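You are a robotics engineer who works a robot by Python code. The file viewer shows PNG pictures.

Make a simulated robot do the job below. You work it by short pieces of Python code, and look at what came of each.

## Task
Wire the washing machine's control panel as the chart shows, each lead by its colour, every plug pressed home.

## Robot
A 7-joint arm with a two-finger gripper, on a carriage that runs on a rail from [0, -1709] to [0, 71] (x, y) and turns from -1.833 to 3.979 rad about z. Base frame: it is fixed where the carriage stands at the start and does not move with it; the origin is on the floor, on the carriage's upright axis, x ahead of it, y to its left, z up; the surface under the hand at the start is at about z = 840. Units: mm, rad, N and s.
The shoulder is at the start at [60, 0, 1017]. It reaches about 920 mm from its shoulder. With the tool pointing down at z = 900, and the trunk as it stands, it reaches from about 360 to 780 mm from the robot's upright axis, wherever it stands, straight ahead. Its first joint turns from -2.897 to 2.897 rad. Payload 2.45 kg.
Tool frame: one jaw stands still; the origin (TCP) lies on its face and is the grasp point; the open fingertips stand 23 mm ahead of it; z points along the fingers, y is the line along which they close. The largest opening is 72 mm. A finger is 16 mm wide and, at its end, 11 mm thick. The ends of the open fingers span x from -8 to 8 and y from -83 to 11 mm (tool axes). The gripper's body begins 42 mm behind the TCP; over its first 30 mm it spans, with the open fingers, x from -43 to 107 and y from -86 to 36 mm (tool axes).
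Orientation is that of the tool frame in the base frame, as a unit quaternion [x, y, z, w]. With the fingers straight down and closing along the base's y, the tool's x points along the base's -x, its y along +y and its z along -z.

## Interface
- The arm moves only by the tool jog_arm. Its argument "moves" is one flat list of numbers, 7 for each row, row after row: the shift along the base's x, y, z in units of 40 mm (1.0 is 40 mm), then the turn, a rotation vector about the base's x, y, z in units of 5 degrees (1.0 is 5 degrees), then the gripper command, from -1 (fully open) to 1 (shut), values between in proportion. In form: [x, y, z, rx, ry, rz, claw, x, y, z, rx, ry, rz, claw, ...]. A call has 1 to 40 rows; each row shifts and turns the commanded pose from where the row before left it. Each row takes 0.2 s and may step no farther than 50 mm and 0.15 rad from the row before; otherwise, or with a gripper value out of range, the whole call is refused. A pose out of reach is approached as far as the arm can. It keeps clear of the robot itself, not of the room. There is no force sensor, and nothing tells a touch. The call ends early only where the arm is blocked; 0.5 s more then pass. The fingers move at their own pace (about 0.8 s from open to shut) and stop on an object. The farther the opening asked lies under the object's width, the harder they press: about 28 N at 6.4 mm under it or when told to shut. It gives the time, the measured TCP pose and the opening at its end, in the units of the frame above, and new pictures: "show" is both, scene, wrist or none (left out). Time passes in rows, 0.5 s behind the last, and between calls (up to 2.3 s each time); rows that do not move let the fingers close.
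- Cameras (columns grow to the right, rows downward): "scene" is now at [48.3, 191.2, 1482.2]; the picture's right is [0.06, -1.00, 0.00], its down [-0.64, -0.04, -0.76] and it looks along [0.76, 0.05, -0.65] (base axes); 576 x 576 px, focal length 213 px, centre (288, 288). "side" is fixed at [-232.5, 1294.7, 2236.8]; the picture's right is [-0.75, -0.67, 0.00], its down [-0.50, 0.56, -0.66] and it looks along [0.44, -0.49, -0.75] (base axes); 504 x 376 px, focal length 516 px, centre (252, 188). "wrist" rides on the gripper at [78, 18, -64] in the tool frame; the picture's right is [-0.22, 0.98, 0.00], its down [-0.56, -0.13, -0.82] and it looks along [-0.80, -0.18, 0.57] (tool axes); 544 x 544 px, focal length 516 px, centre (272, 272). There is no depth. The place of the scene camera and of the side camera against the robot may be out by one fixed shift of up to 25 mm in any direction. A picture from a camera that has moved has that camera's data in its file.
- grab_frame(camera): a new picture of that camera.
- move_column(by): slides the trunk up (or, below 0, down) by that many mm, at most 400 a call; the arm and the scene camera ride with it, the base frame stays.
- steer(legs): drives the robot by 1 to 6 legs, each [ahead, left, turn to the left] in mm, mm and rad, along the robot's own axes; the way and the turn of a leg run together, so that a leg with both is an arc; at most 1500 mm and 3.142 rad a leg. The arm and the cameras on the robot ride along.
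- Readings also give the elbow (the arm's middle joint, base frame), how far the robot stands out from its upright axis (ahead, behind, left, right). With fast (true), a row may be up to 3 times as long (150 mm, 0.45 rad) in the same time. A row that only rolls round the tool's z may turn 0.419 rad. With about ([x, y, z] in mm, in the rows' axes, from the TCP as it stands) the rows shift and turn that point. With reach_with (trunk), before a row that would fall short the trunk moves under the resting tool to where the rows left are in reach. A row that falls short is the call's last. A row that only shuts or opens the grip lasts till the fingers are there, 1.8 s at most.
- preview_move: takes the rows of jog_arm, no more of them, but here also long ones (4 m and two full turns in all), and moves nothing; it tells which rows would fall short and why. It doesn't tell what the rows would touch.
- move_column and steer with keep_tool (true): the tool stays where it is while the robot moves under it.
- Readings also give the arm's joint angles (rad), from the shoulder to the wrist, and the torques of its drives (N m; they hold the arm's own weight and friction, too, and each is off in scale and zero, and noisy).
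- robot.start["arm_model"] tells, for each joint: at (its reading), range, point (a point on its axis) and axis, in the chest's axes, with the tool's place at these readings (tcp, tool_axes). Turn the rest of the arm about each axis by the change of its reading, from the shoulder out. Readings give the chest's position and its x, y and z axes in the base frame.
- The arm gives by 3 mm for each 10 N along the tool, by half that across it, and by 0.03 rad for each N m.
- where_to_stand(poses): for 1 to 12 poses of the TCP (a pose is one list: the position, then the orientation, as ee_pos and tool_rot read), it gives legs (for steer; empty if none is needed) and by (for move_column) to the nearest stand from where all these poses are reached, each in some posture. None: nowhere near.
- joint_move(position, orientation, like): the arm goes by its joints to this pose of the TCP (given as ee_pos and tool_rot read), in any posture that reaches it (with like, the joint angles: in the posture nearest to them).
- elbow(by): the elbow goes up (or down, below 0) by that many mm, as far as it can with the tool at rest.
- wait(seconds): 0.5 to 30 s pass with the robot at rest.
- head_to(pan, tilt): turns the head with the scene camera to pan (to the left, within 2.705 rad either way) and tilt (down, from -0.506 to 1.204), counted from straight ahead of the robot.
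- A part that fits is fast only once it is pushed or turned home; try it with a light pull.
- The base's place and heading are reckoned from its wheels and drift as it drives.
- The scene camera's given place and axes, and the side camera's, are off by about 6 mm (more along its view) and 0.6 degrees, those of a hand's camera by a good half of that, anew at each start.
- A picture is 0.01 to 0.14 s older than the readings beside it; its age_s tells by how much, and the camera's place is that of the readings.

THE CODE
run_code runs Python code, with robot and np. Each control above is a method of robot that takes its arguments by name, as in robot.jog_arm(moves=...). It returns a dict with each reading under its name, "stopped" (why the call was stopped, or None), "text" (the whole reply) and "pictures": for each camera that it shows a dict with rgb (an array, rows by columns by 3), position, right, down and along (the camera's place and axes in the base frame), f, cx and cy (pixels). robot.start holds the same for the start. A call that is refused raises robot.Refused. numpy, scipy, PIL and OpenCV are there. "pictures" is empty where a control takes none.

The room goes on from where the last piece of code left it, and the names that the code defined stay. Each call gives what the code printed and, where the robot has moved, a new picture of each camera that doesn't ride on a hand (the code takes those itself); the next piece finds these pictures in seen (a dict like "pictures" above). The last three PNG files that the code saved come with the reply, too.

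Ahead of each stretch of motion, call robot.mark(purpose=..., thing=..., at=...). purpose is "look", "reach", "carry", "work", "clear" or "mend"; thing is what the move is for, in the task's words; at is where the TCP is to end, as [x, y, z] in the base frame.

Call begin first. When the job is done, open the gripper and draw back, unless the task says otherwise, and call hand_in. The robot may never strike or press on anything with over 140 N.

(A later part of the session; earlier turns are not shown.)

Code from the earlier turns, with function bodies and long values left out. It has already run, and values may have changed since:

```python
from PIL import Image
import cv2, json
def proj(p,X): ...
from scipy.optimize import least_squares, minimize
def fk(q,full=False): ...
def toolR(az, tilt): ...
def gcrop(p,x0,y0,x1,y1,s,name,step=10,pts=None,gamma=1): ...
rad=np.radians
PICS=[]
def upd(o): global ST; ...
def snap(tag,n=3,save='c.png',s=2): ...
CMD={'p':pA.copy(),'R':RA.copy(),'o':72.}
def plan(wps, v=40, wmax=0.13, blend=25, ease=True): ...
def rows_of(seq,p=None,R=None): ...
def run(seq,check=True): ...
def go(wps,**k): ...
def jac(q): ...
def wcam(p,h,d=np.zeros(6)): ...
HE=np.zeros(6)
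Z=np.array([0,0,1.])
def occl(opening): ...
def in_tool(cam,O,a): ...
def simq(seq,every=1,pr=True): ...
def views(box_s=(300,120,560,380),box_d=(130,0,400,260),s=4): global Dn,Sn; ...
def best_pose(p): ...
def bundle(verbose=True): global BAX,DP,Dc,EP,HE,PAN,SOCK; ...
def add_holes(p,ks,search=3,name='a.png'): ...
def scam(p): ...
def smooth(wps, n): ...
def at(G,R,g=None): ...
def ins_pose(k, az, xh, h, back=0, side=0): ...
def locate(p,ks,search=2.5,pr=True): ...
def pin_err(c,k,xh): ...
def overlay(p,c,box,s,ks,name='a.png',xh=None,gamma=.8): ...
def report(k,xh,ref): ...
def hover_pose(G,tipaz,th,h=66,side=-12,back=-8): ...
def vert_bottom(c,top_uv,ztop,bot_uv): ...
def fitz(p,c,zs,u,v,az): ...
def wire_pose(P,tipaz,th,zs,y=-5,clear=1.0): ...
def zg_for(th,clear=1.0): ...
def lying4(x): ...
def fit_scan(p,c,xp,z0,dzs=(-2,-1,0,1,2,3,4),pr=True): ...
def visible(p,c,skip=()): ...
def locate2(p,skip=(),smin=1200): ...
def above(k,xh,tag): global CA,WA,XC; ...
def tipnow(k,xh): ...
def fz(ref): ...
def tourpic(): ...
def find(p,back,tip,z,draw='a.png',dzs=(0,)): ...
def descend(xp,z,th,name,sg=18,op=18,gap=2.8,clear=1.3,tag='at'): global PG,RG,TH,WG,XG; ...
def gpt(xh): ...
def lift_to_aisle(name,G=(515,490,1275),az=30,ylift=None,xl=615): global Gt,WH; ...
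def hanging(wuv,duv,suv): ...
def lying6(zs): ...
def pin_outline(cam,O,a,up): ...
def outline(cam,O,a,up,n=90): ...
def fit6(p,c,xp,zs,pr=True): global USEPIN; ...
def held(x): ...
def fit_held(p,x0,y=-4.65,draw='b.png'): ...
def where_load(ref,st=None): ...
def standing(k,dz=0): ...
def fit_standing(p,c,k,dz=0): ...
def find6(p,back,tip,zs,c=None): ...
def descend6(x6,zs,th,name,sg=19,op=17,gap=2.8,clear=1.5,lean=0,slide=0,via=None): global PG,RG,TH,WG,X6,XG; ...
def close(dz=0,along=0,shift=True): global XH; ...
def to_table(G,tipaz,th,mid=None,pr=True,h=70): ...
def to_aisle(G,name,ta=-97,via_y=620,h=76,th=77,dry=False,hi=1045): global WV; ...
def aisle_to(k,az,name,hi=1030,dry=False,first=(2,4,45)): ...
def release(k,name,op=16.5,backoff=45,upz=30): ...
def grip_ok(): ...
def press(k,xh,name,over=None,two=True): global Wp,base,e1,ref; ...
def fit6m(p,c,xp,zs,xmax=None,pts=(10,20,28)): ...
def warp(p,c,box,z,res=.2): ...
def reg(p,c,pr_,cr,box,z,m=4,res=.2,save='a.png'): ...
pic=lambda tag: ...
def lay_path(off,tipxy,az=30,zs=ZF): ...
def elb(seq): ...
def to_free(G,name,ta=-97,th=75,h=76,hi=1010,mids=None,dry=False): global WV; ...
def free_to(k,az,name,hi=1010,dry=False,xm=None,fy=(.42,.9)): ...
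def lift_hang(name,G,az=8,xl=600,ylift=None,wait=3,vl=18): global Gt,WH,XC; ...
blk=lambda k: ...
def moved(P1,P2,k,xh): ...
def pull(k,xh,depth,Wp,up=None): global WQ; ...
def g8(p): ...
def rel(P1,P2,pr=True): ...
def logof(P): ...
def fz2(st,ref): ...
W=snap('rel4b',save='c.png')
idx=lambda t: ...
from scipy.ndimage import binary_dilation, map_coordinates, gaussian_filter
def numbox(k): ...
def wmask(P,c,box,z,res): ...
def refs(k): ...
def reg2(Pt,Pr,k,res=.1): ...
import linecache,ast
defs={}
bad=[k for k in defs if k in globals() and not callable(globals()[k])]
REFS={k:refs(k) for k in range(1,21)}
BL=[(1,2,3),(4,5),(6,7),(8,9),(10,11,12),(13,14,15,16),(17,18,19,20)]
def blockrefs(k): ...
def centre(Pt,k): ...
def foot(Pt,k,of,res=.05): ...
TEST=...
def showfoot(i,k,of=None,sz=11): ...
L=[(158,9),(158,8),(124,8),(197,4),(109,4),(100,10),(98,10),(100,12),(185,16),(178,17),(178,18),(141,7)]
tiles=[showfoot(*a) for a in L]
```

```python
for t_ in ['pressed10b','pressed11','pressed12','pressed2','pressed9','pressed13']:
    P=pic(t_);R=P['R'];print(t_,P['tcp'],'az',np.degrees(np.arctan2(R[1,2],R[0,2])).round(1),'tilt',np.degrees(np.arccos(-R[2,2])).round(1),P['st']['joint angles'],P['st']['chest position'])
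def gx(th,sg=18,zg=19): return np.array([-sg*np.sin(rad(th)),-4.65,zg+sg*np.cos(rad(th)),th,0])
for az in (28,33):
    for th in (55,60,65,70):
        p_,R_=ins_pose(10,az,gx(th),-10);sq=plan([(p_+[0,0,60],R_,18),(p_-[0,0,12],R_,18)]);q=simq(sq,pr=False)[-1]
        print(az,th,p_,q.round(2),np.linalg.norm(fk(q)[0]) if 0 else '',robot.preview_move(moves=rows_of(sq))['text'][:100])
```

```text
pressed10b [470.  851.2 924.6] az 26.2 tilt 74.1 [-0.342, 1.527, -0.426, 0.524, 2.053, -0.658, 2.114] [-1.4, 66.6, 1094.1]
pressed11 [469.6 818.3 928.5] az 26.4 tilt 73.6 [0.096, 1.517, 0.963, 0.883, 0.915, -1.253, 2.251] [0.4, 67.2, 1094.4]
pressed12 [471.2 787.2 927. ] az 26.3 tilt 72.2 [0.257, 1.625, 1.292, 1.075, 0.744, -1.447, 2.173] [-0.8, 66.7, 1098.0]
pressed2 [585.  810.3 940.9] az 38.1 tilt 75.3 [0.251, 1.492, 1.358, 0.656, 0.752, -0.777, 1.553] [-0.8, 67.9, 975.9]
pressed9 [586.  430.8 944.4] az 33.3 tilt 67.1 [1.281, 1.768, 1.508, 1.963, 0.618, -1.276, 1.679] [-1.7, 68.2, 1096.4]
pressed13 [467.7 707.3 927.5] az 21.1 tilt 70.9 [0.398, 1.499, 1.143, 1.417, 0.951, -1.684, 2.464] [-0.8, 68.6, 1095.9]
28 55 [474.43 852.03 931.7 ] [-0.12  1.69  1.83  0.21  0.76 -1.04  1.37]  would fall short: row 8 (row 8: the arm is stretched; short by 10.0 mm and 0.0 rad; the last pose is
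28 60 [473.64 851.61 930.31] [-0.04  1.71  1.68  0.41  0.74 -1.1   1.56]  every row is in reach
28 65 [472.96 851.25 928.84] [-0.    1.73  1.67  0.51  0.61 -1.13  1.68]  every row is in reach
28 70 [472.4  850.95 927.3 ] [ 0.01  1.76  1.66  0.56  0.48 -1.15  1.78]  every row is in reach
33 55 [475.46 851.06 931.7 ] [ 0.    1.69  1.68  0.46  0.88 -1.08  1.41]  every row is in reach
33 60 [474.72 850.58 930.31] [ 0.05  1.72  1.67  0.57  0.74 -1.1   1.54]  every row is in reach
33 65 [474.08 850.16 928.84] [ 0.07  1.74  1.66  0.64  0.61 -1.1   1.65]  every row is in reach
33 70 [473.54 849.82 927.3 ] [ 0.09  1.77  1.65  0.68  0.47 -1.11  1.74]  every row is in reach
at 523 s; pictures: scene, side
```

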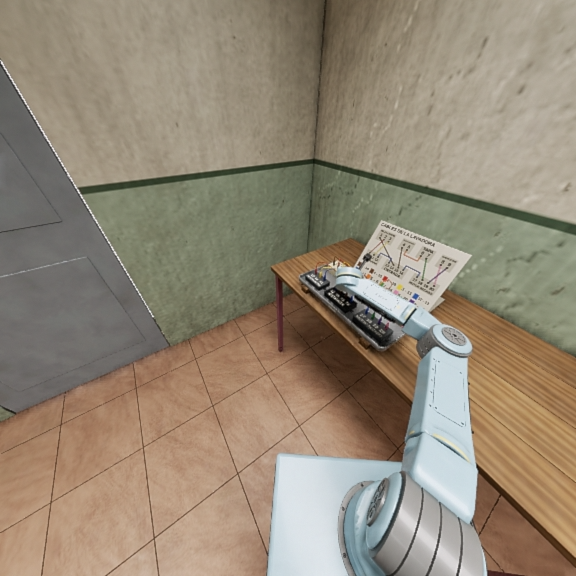

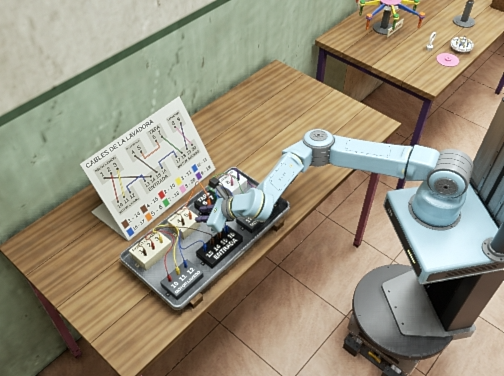

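```python
def seen_from(p,R,op,ks):
    c=wcam(dict(W,tcp=np.array(p,float),R=R),HE);m=occl(op);out=[]
    for k in ks:
        uv=proj(c,SOCK[k]);v=SOCK[k]-c['position'];ok=14<uv[0]<530 and 25<uv[1]<425 and not m[int(uv[1])-10:int(uv[1])+12,max(0,int(uv[0])-12):int(uv[0])+12].any()
        out.append((k,uv.round().astype(int).tolist(),round(np.linalg.norm(v)),round(np.degrees(np.arctan2(np.hypot(v[0],v[1]),-v[2]))),'OK' if ok else '--'))
    return out
for p_,az,th in [((470,760,1010),28,80),((450,770,1005),28,82),((440,780,1000),28,84),((425,785,990),26,86),((430,760,1000),30,86),((500,780,1015),28,70)]:
    for op in (18,60):
        print(p_,az,th,op,seen_from(p_,toolR(rad(az),rad(th)),op,[1,2,3,10,11,12]))
```

```text
(470, 760, 1010) 28 80 18 [(1, [97, 31], 273, 49, 'OK'), (2, [156, 44], 254, 46, 'OK'), (3, [220, 57], 237, 42, 'OK'), (10, [2, 263], 264, 43, '--'), (11, [57, 285], 243, 37, 'OK'), (12, [118, 309], 225, 31, '--')]
(470, 760, 1010) 28 80 60 [(1, [97, 31], 273, 49, 'OK'), (2, [156, 44], 254, 46, 'OK'), (3, [220, 57], 237, 42, 'OK'), (10, [2, 263], 264, 43, '--'), (11, [57, 285], 243, 37, 'OK'), (12, [118, 309], 225, 31, 'OK')]
(450, 770, 1005) 28 82 18 [(1, [115, 20], 273, 50, '--'), (2, [175, 32], 254, 47, 'OK'), (3, [240, 44], 238, 43, 'OK'), (10, [18, 251], 259, 43, 'OK'), (11, [74, 273], 238, 37, '--'), (12, [136, 296], 220, 30, '--')]
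(450, 770, 1005) 28 82 60 [(1, [115, 20], 273, 50, '--'), (2, [175, 32], 254, 47, 'OK'), (3, [240, 44], 238, 43, 'OK'), (10, [18, 251], 259, 43, '--'), (11, [74, 273], 238, 37, 'OK'), (12, [136, 296], 220, 30, 'OK')]
(440, 780, 1000) 28 84 18 [(1, [130, 18], 271, 51, '--'), (2, [190, 29], 253, 47, 'OK'), (3, [255, 41], 237, 44, 'OK'), (10, [29, 249], 254, 42, 'OK'), (11, [87, 270], 233, 36, '--'), (12, [150, 294], 216, 30, '--')]
(440, 780, 1000) 28 84 60 [(1, [130, 18], 271, 51, '--'), (2, [190, 29], 253, 47, 'OK'), (3, [255, 41], 237, 44, 'OK'), (10, [29, 249], 254, 42, '--'), (11, [87, 270], 233, 36, 'OK'), (12, [150, 294], 216, 30, 'OK')]
(425, 785, 990) 26 86 18 [(1, [132, 10], 270, 52, '--'), (2, [193, 19], 252, 49, '--'), (3, [259, 29], 237, 45, 'OK'), (10, [32, 243], 249, 43, 'OK'), (11, [91, 263], 228, 37, '--'), (12, [155, 285], 211, 30, '--')]
(425, 785, 990) 26 86 60 [(1, [132, 10], 270, 52, '--'), (2, [193, 19], 252, 49, '--'), (3, [259, 29], 237, 45, 'OK'), (10, [32, 243], 249, 43, '--'), (11, [91, 263], 228, 37, 'OK'), (12, [155, 285], 211, 30, 'OK')]
(430, 760, 1000) 30 86 18 [(1, [127, 11], 280, 52, '--'), (2, [184, 22], 261, 49, '--'), (3, [247, 34], 245, 46, 'OK'), (10, [24, 233], 261, 44, 'OK'), (11, [79, 255], 240, 39, '--'), (12, [138, 278], 222, 32, '--')]
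(430, 760, 1000) 30 86 60 [(1, [127, 11], 280, 52, '--'), (2, [184, 22], 261, 49, '--'), (3, [247, 34], 245, 46, 'OK'), (10, [24, 233], 261, 44, '--'), (11, [79, 255], 240, 39, 'OK'), (12, [138, 278], 222, 32, 'OK')]
(500, 780, 1015) 28 70 18 [(1, [88, 25], 261, 46, '--'), (2, [151, 39], 242, 42, 'OK'), (3, [219, 55], 227, 37, 'OK'), (10, [1, 271], 259, 41, '--'), (11, [60, 294], 240, 35, 'OK'), (12, [123, 319], 223, 28, '--')]
(500, 780, 1015) 28 70 60 [(1, [88, 25], 261, 46, '--'), (2, [151, 39], 242, 42, 'OK'), (3, [219, 55], 227, 37, 'OK'), (10, [1, 271], 259, 41, '--'), (11, [60, 294], 240, 35, 'OK'), (12, [123, 319], 223, 28, 'OK')]
at 523 s; pictures: none, as the robot has not moved
```

```python
pl=np.array([462,768,1008.]);Rl=toolR(rad(31),rad(83));print(seen_from(pl,Rl,66,[1,2,3,10,11,12]))
seq=plan([([502,712,1024],toolR(rad(27),rad(72)),66),(pl,Rl,66)],v=40,wmax=.12);qs=np.array(simq(seq,pr=False));print(qs.min(0).round(2),qs.max(0).round(2),elb(seq)[-1])
robot.mark(purpose='mend',thing='red plug in socket 10',at=[float(v) for v in pl])
run(seq);WL=snap('lookL',n=6,save='c.png');iL=len(PICS)-1
for k in (1,2,3,10,11,12):
    of,sd,n=centre(WL,k)
    if of is None: print(k,'no ref');continue
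    al,la,tn=foot(WL,k,of);print(k,'n',n,of,sd,'along',round(al,2),'across',round(la,2),'tan',round(tn,2),'gap',round(al/tn,2))
```

```text
[(1, [121, 31], 272, 50, 'OK'), (2, [179, 44], 253, 46, 'OK'), (3, [243, 59], 237, 42, 'OK'), (10, [18, 258], 260, 43, '--'), (11, [74, 282], 240, 37, 'OK'), (12, [134, 307], 222, 30, 'OK')]
[ 0.39  1.66  1.62  1.33  0.43 -1.7   1.91] [ 0.61  1.73  1.67  1.48  0.88 -1.57  1.99] [ 362.33  353.39 1032.13]
t 525.0 pos [463.3, 767.7, 1004.3] err [ 1.3 -0.3 -3.7] [ 0.07 -0.16  0.32] open 66.1 q [ 0.39  1.69  1.54  1.32  0.46 -1.56  2.05] sw 92 chestz 1095.6 
1 n 4 [-0.33 -0.49] [0.07 0.09] along -0.28 across 0.05 tan 1.28 gap -0.22
2 n 4 [-0.43 -0.44] [0.06 0.06] along -0.33 across -0.03 tan 1.18 gap -0.28
3 n 5 [-0.41 -0.45] [0.05 0.07] along -0.27 across 0.11 tan 1.09 gap -0.25
10 n 4 [-0.03 -0.69] [0.07 0.15] along 0.42 across 0.43 tan 0.8 gap 0.52
11 n 6 [-0.1 -0.7] [0.09 0.08] along -0.64 across 0.03 tan 0.64 gap -1.01
12 n 6 [-0.05 -0.67] [0.08 0.17] along 2.3 across 1.74 tan 0.49 gap 4.66
at 525 s; pictures: scene, side, c.png
```

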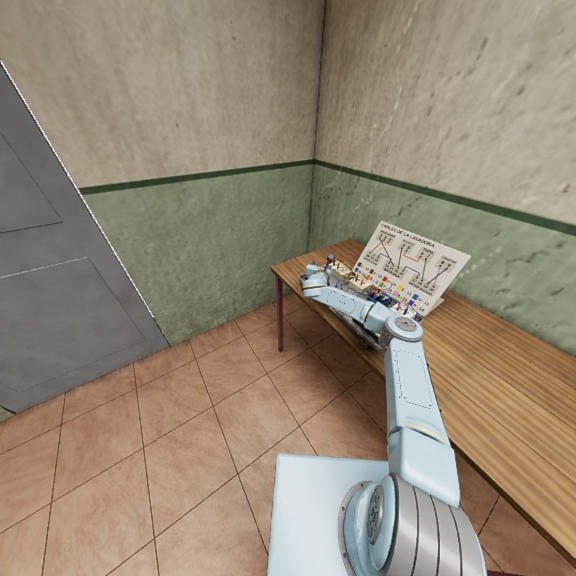

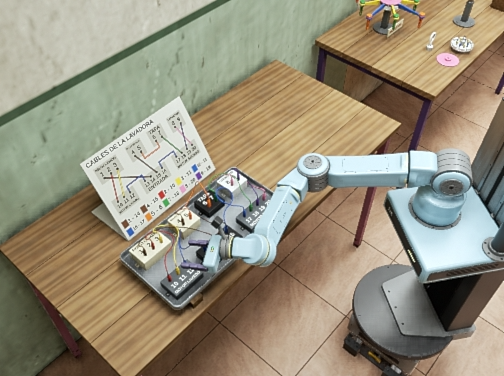

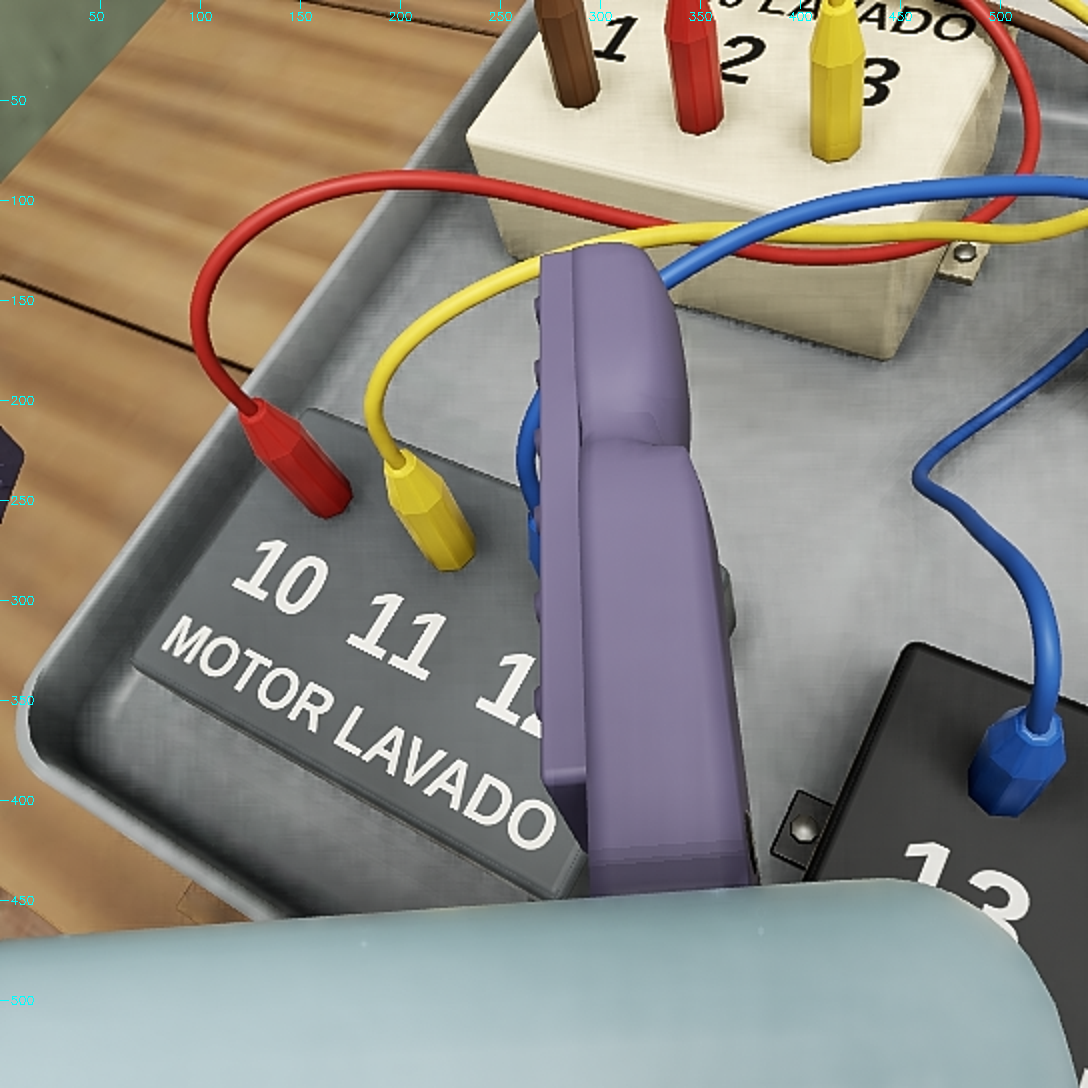

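```python
X10=gx(66,19,19);az10=31
pS,R10=ins_pose(10,az10,X10,-10+1.0);pH=pS-R10[:,2]*34+R10[:,1]*1.5+[0,0,3]
seq=plan([([442,812,985],toolR(rad(az10),rad(72)),18),(pH,R10,18,22)],v=36,wmax=.12);qs=np.array(simq(seq,pr=False));print(pS,pH,qs.min(0).round(2),qs.max(0).round(2),elb(seq)[-1])
robot.mark(purpose='mend',thing='red plug in socket 10',at=[float(v) for v in pH])
run(seq);W10=snap('hover10',n=4,save='c.png')
for k in (10,11,12):
    of,sd,n=centre(W10,k)
    if of is None: print(k,'no ref');continue
    al,la,tn=foot(W10,k,of);print(k,'n',n,of,sd,'along',round(al,2),'across',round(la,2),'tan',round(tn,2),'gap',round(al/tn,2))
for k in (10,11,12): print(k,fit_standing(W10,wcam(W10,HE),k,0))
```

```text
[473.5  850.51 930.53] [447.65 833.23 947.36] [ 0.16  1.67  1.55  0.9   0.53 -1.55  1.84] [ 0.35  1.69  1.57  1.27  0.72 -1.35  2.03] [ 300.6   422.58 1048.86]
t 527.0 pos [448.5, 835.7, 948.3] err [0.85 2.47 0.94] [ 0.23 -0.03  0.41] open 17.2 q [ 0.16  1.69  1.57  0.9   0.71 -1.33  1.83] sw 93 chestz 1095.7 
10 n 3 [0.53 0.22] [0.03 0.02] along 4.82 across -0.41 tan 0.54 gap 8.93
11 n 5 [0.42 0.09] [0.08 0.04] along -0.54 across -0.18 tan 0.4 gap -1.36
12 n 11 [0.43 0.04] [0.1  0.16] along -0.28 across 0.09 tan 0.37 gap -0.76
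10 (array([ 0.47,  0.7 , 46.42,  0.92, -3.43]), np.float64(6.691189426480957))
11 (array([ 0.32, -0.09, 31.47, -1.33,  0.21]), np.float64(5.232465762906479))
12 (array([ 0.57,  0.17, 30.03, -1.64, -1.61]), np.float64(5.503901865265834))
at 527 s; pictures: scene, side, c.png
```

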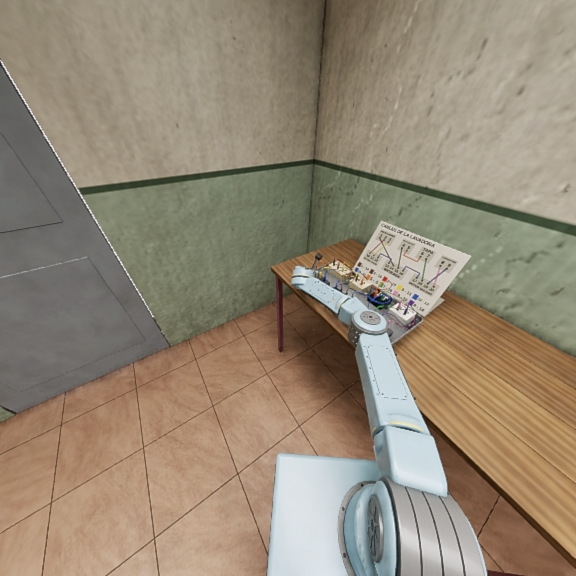

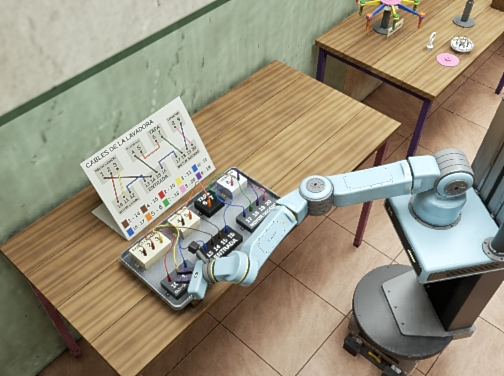

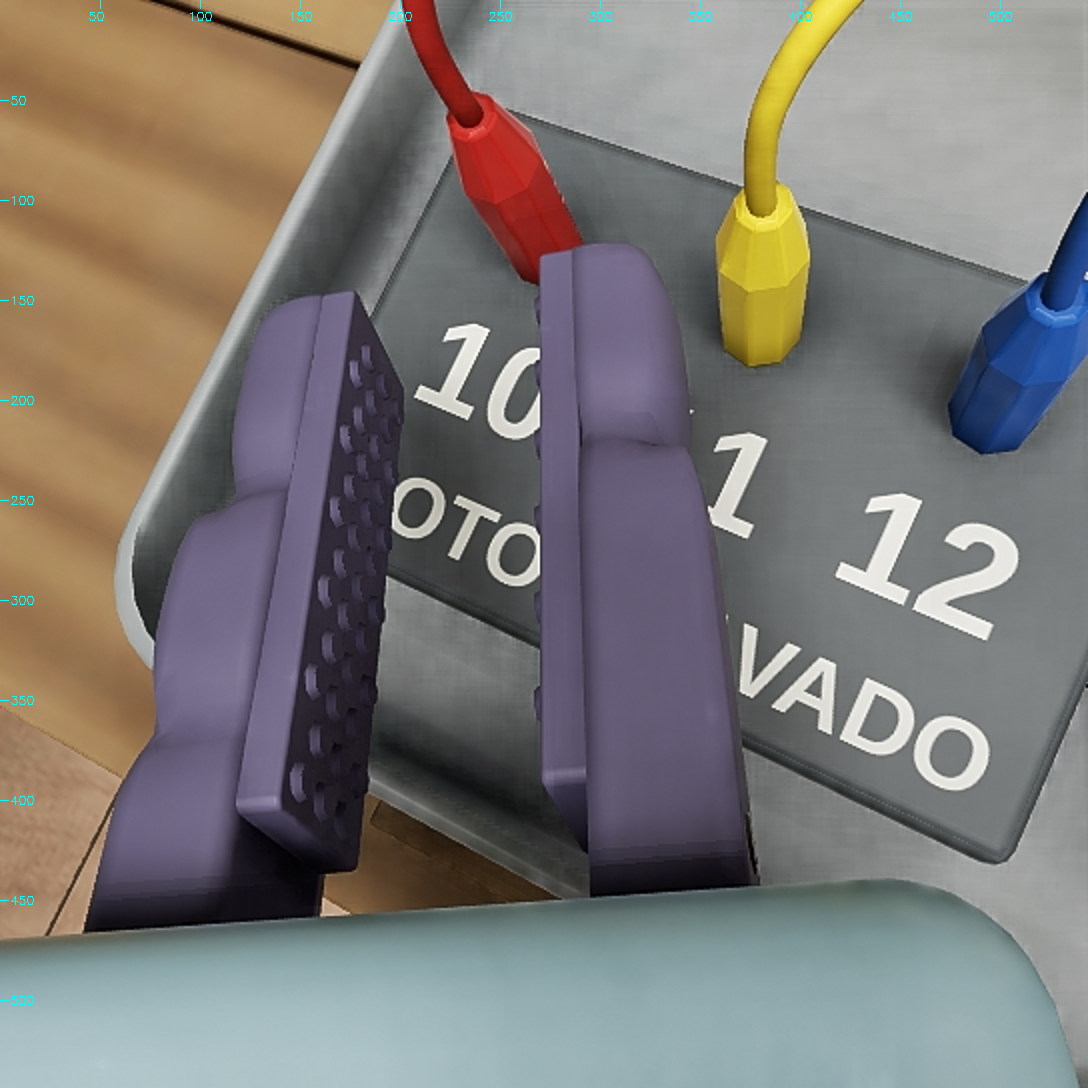

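```python
pA=pS+[.5,.2,0]-np.array([.4,1.3,.2])+R10[:,1]*1.2
robot.mark(purpose='mend',thing='red plug in socket 10',at=[float(v) for v in pA])
go([(pA-R10[:,2]*10,R10,17.5,14),(pA,R10,17.5,7)])
Wa=snap('at10',save='c.png');ref0=ST
ofs=[centre(Wa,k)[0] for k in (10,11,12)];print(ofs);of=np.mean([o for o in ofs if o is not None],0)
Ot,at_=in_tool(wcam(Wa,HE),SOCK[10]+[of[0],of[1],1.0],-Z);print('socket axis in tool',Ot,at_,'wanted',X10,'zg',Ot[2]-Ot[0]*at_[2]/at_[0],'sg',Ot[0]/at_[0])
```

```text
t 528.9 pos [473.9, 849.8, 929.3] err [-0.32  1.41 -1.03] [ 0.23 -0.03  0.41] open 17.2 q [ 0.07  1.7   1.54  0.64  0.68 -1.12  1.73] sw 90 chestz 1095.6 
[None, array([0.03, 0.1 ]), array([0.03, 0.16])]
socket axis in tool [-16.85  -4.6   25.98] [-0.91  0.    0.4 ] wanted [-17.36  -4.65  26.73  66.     0.  ] zg 18.54300937134753 sg 18.421415906851067
at 529 s; pictures: scene, side, c.png
```

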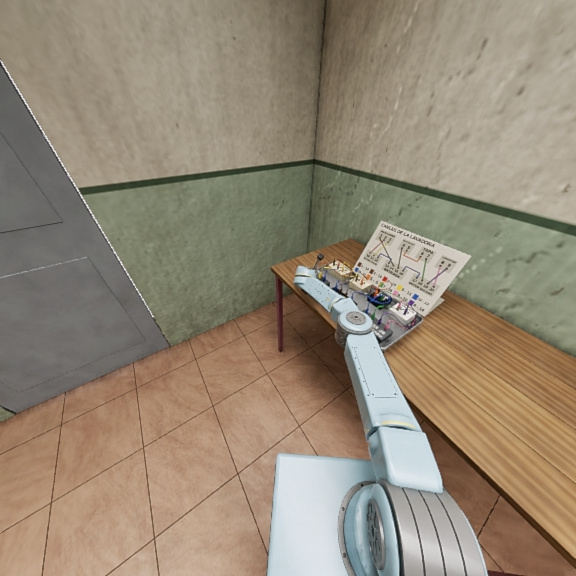

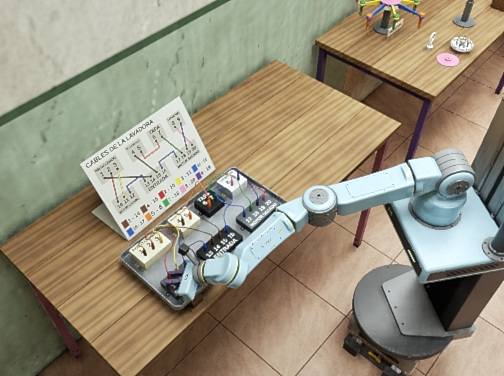

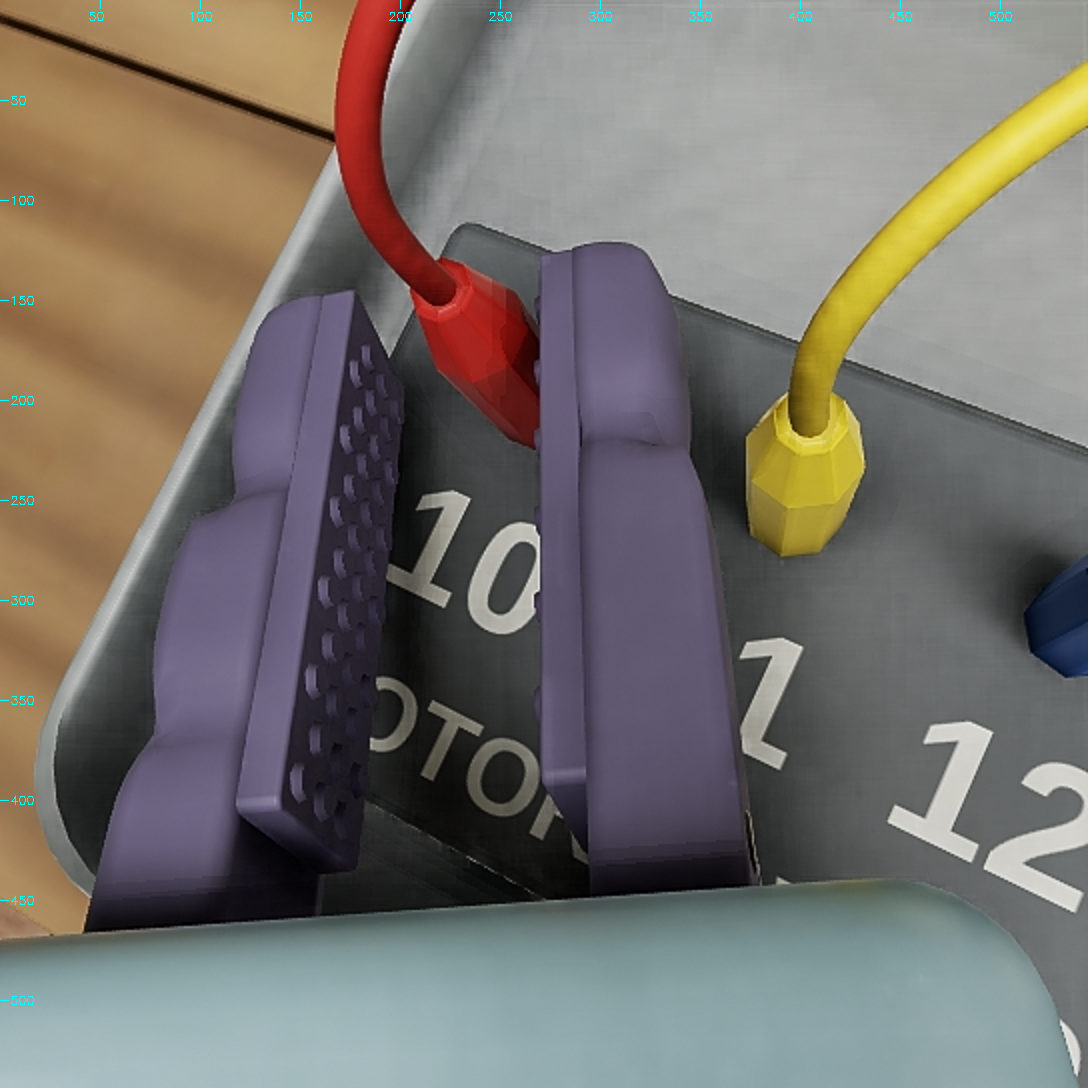

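```python
pc=CMD['p'].copy();R=CMD['R']
robot.mark(purpose='mend',thing='red plug in socket 10',at=[float(v) for v in pc-[0,0,1]])
run([(pc,R,0),(pc,R,0)],check=False);print('F',fz(ref0));Wh=snap('held10',n=2,save=None);z_held=ST['ee_pos'][2]
go([(pc-[0,0,15],None,0,4)],ease=False);print('Fz',fz(ref0),'dz',ST['ee_pos'][2]-z_held)
Wp=snap('pressed10c',n=2,save=None);print(moved(Wh,Wp,10,X10),moved2(Wh,Wp,10,X10));where_load(ref0)
Image.fromarray(np.hstack([gcrop(p,150,80,450,340,2.5,None,step=50) for p in (Wh,Wp)])).save('b.png')
```

```text
t 529.9 pos [473.9, 850.0, 929.4] err [-0.32  1.61 -0.93] [-0.17  0.22  0.5 ] open 9.2 q [ 0.07  1.7   1.54  0.63  0.69 -1.12  1.71] sw 90 chestz 1095.7 
F 0.1087229652933575
t 531.0 pos [472.9, 850.4, 930.2] err [-1.32  2.01 14.87] [ 0.92 -0.86  0.57] open 9.2 q [ 0.07  1.7   1.52  0.63  0.66 -1.1   1.75] sw 90 chestz 1097.0 
Fz -29.15293399154052 dz 0.8000000000000682
(array([ 0.21, -0.36, -1.5 ]), array([ 0.76, -1.21, -0.11])) (array([ 0.09, -0.34, -1.27]), array([ 1.1 , -1.08,  0.03]))
0 [ -0.28  -2.94 -26.44] 6.7 | 20 [ -0.68  -3.11 -27.76] 5.1 | 40 [ -1.2   -3.29 -29.03] 8.8 | 60 [ -1.88  -3.53 -30.17] 19.5 | 80 [ -2.75  -3.85 -31.1 ] 38.4 | 100 [ -3.83  -4.32 -31.7 ] 67.0 | 120 [ -5.12  -4.94 -31.87] 106.2 | [ 1.54 24.7  -3.79  0.22  3.67  0.16 -0.09]
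at 531 s; pictures: scene, side, b.png
```

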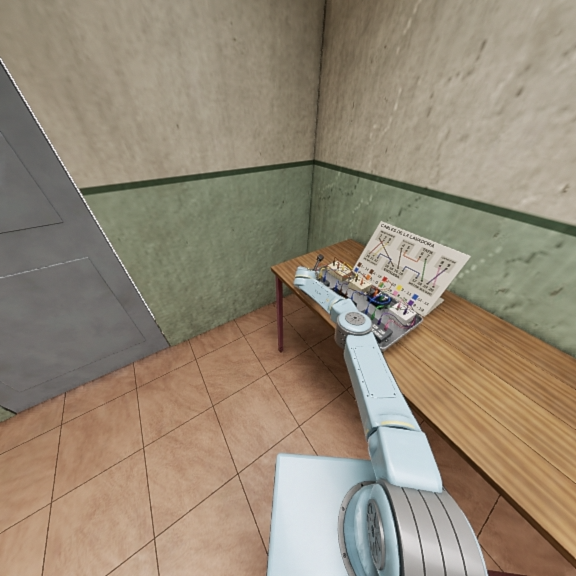

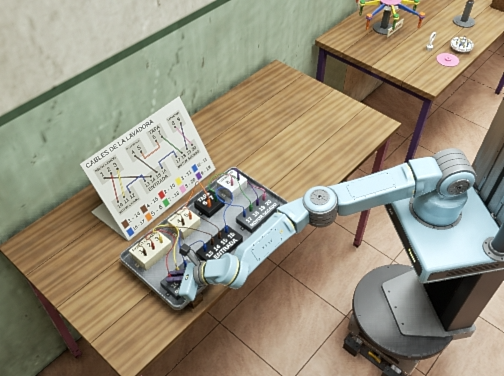

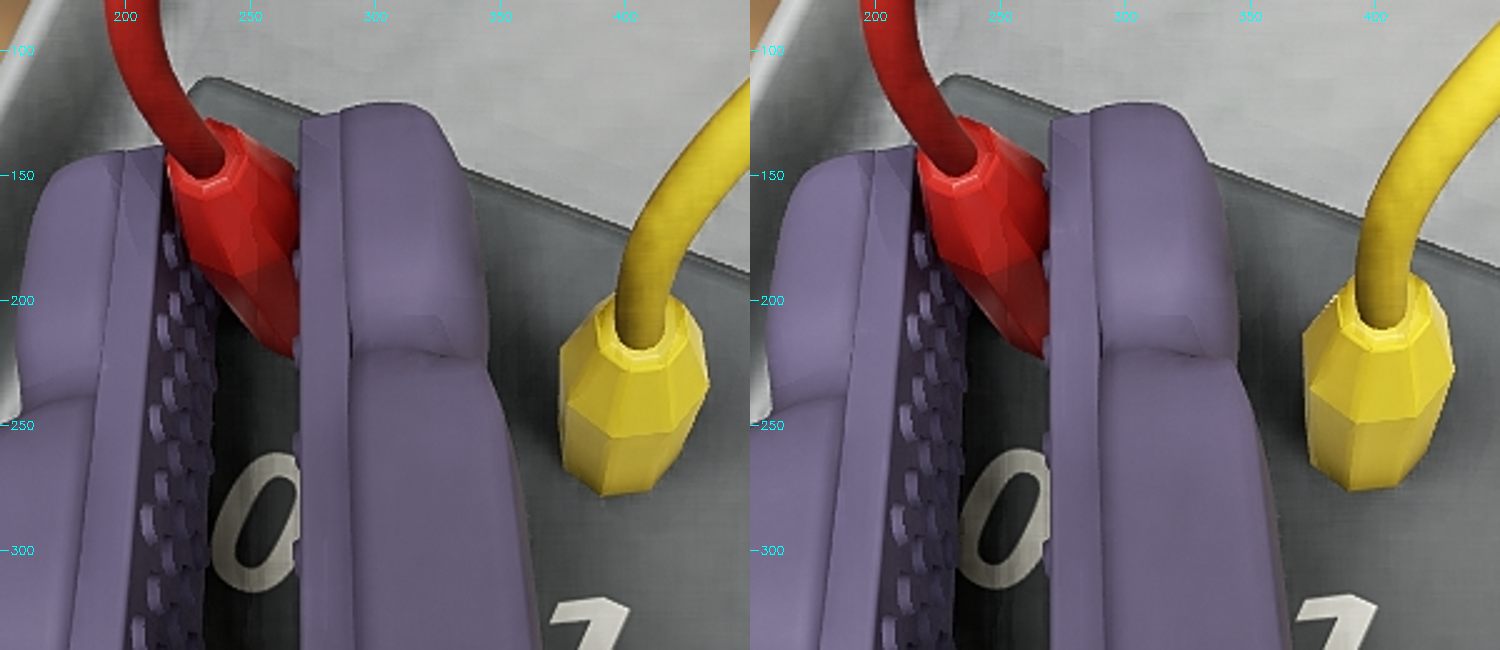

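```python
def light_pull(k,pc,up,xh,Wp,ref0):
    go([(pc+[0,0,up],None,0,7)],ease=False);F=fz(ref0);WQ=snap(f'pulled{k}z',n=2,save=None);a,b=moved(Wp,WQ,k,xh)[0],moved2(Wp,WQ,k,xh)[0];print('pull',round(F,1),'moved',a,b);return F,max(a[2],b[2])
robot.mark(purpose='work',thing='red plug in socket 10',at=[float(v) for v in pc])
F,mv=light_pull(10,pc,0.2,X10,Wp,ref0)
X12=gx(66,19,19);pS12,R12=ins_pose(12,26,X12,-10+.5);pH12=pS12-R12[:,2]*38+R12[:,1]*2.5+[0,0,3]
def leave_to(wps,op=17,v=30):
    R=CMD['R'];pr=CMD['p']-[0,0,1.8];rt=R[:,1]
    s0_=[(pr,R,op),(pr+rt*1.2,R,op),(pr+rt*1.4-R[:,2]*9,R,op),(pr+rt*1.4-R[:,2]*30+[0,0,1],R,op)]
    sv=dict(CMD);CMD.update(p=s0_[-1][0],R=R,o=op);s1_=plan(wps,v=v,wmax=.12);CMD.update(sv);return s0_+s1_
if mv<.35 and F>1.5:
    seq=leave_to([(CMD['p']-R[:,2]*44+[0,-12,4],toolR(rad(30),rad(66)),17),(pH12,R12,17)])
    robot.mark(purpose='mend',thing='blue plug in socket 12',at=[float(v) for v in pH12])
    run(seq);W12=snap('hover12',n=4,save='c.png')
    for k in (10,11,12):
        of,sd,n=centre(W12,k)
        if of is None: print(k,'no ref');continue
        al,la,tn=foot(W12,k,of);print(k,'n',n,of,sd,'along',round(al,2),'across',round(la,2),'tan',round(tn,2),'gap',round(al/tn,2))
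    for k in (10,11,12): print(k,fit_standing(W12,wcam(W12,HE),k,0))
```

```text
t 531.9 pos [473.1, 850.8, 930.2] err [-1.12  2.41 -0.33] [-0.13  0.3   0.38] open 9.2 q [ 0.07  1.7   1.53  0.65  0.69 -1.12  1.72] sw 90 chestz 1095.3 
pull 0.9 moved [-0.38  0.04 -0.14] [-0.14  0.   -0.51]
at 532 s; pictures: scene, side
```

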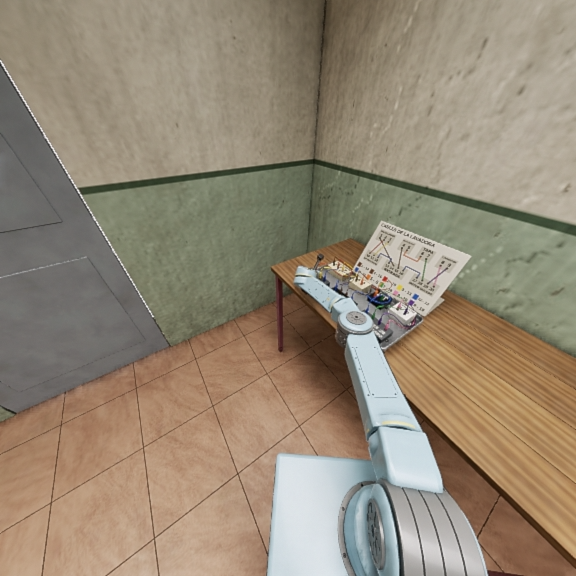

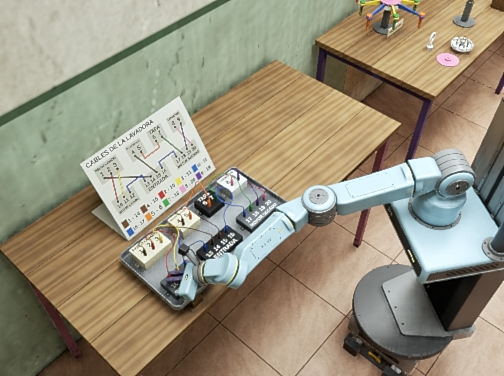

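```python
F,mv=light_pull(10,pc,1.6,X10,Wp,ref0)
if mv<.35:
    R=CMD['R']
    seq=leave_to([(CMD['p']-R[:,2]*44+[0,-12,4],toolR(rad(30),rad(66)),17),(pH12,R12,17)])
    robot.mark(purpose='mend',thing='blue plug in socket 12',at=[float(v) for v in pH12])
    run(seq);W12=snap('hover12',n=4,save='c.png')
    for k in (10,11,12):
        of,sd,n=centre(W12,k)
        if of is None: print(k,'no ref');continue
        al,la,tn=foot(W12,k,of);print(k,'n',n,of,sd,'along',round(al,2),'across',round(la,2),'tan',round(tn,2),'gap',round(al/tn,2))
    for k in (10,11,12): print(k,fit_standing(W12,wcam(W12,HE),k,0))
```

```text
t 532.3 pos [473.3, 850.6, 927.9] err [-0.92  2.21 -4.03] [-0.44  0.48  0.36] open 9.2 q [ 0.07  1.69  1.53  0.63  0.7  -1.12  1.71] sw 90 chestz 1095.5 
pull 7.4 moved [-0.44  0.06 -0.09] [-0.23  0.02 -0.46]
t 534.3 pos [440.7, 770.5, 947.6] err [-1.66  0.34 -0.89] [ 0.27 -0.04  0.36] open 16.9 q [ 0.33  1.73  1.61  1.25  0.76 -1.67  2.02] sw 97 chestz 1096.5 
10 n 4 [-0.85 -0.29] [0.04 0.15] along -0.31 across 0.27 tan 0.97 gap -0.32
11 n 1 [-0.9  -0.08] [0. 0.] along -0.74 across -0.15 tan 0.76 gap -0.96
12 n 8 [-0.94 -0.3 ] [0.12 0.2 ] along 0.01 across 0.14 tan 0.58 gap 0.01
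10 (array([-1.  , -0.02, 42.29,  0.93,  0.44]), np.float64(7.599066436023934))
11 (array([-0.93, -0.4 , 31.15, -0.62,  0.37]), np.float64(5.478966639258666))
12 (array([-0.72,  0.18, 33.83, -1.26, -1.2 ]), np.float64(5.460495630272552))
at 534 s; pictures: scene, side, c.png
```

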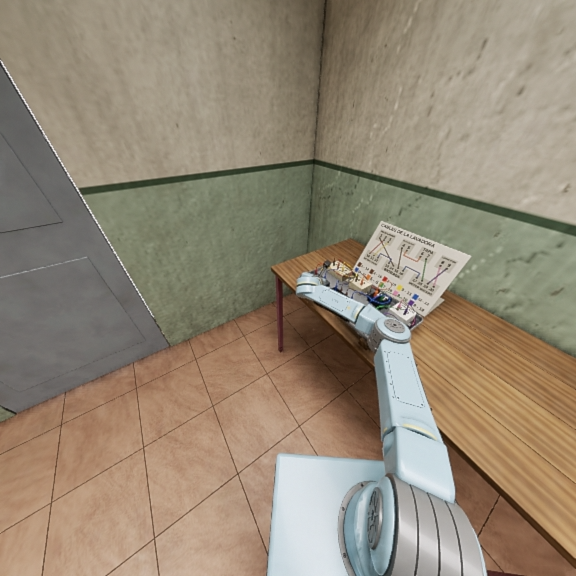

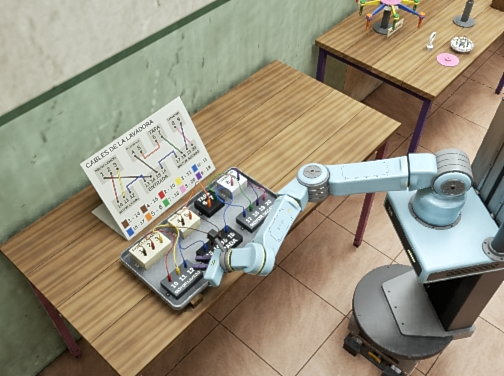

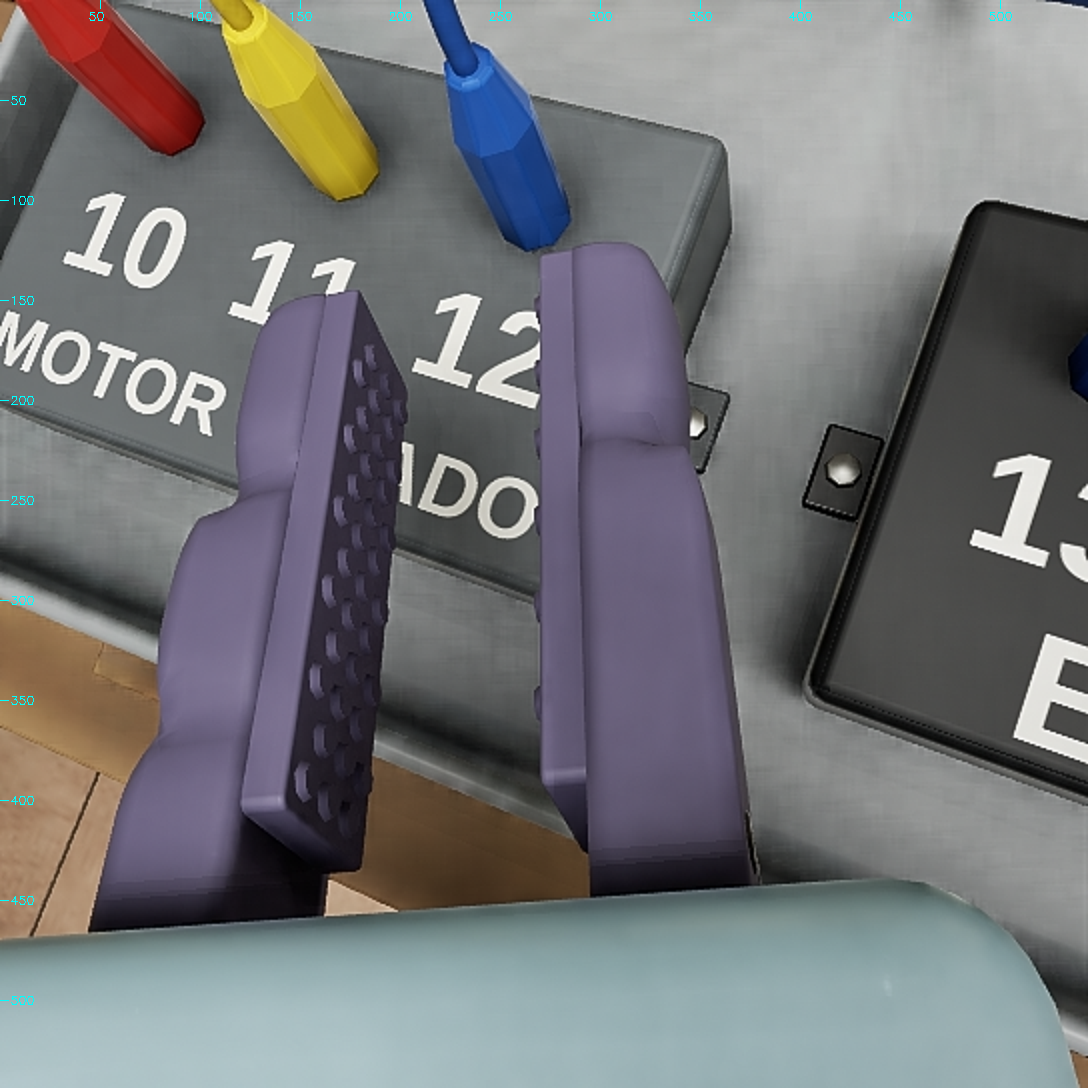

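```python
i12=len(PICS)-1
Image.fromarray(np.hstack([showfoot(i12,k,np.array([-.9,-.28])) for k in (10,11,12)]+[showfoot(100,10)])).save('b.png')
pA=pS12+[-.5,-.2,0]-np.array([-.4,1.0,-.3])+R12[:,1]*1.0
robot.mark(purpose='mend',thing='blue plug in socket 12',at=[float(v) for v in pA])
go([(pA-R12[:,2]*10,R12,17,14),(pA,R12,17,7)])
Wa=snap('at12',save='c.png');ref0=ST
ofs=[centre(Wa,k)[0] for k in (10,11,12)];print(ofs);of=np.mean([o for o in ofs if o is not None],0)
Ot,at_=in_tool(wcam(Wa,HE),SOCK[12]+[of[0],of[1],.5],-Z);print('socket axis in tool',Ot,at_,'wanted',X12,'zg',Ot[2]-Ot[0]*at_[2]/at_[0],'sg',Ot[0]/at_[0])
```

```text
t 535.6 pos [473.8, 785.6, 928.4] err [ 1.    0.07 -1.93] [0.23 0.11 0.35] open 16.9 q [ 0.28  1.73  1.57  1.07  0.71 -1.49  1.95] sw 94 chestz 1096.5 
[array([ 0.26, -0.11]), None, array([0.23, 0.23])]
socket axis in tool [-17.01  -6.5   26.56] [-0.91  0.    0.41] wanted [-17.36  -4.65  26.73  66.     0.  ] zg 18.991697212610216 sg 18.616943408874736
at 536 s; pictures: scene, side, b.png, c.png
```

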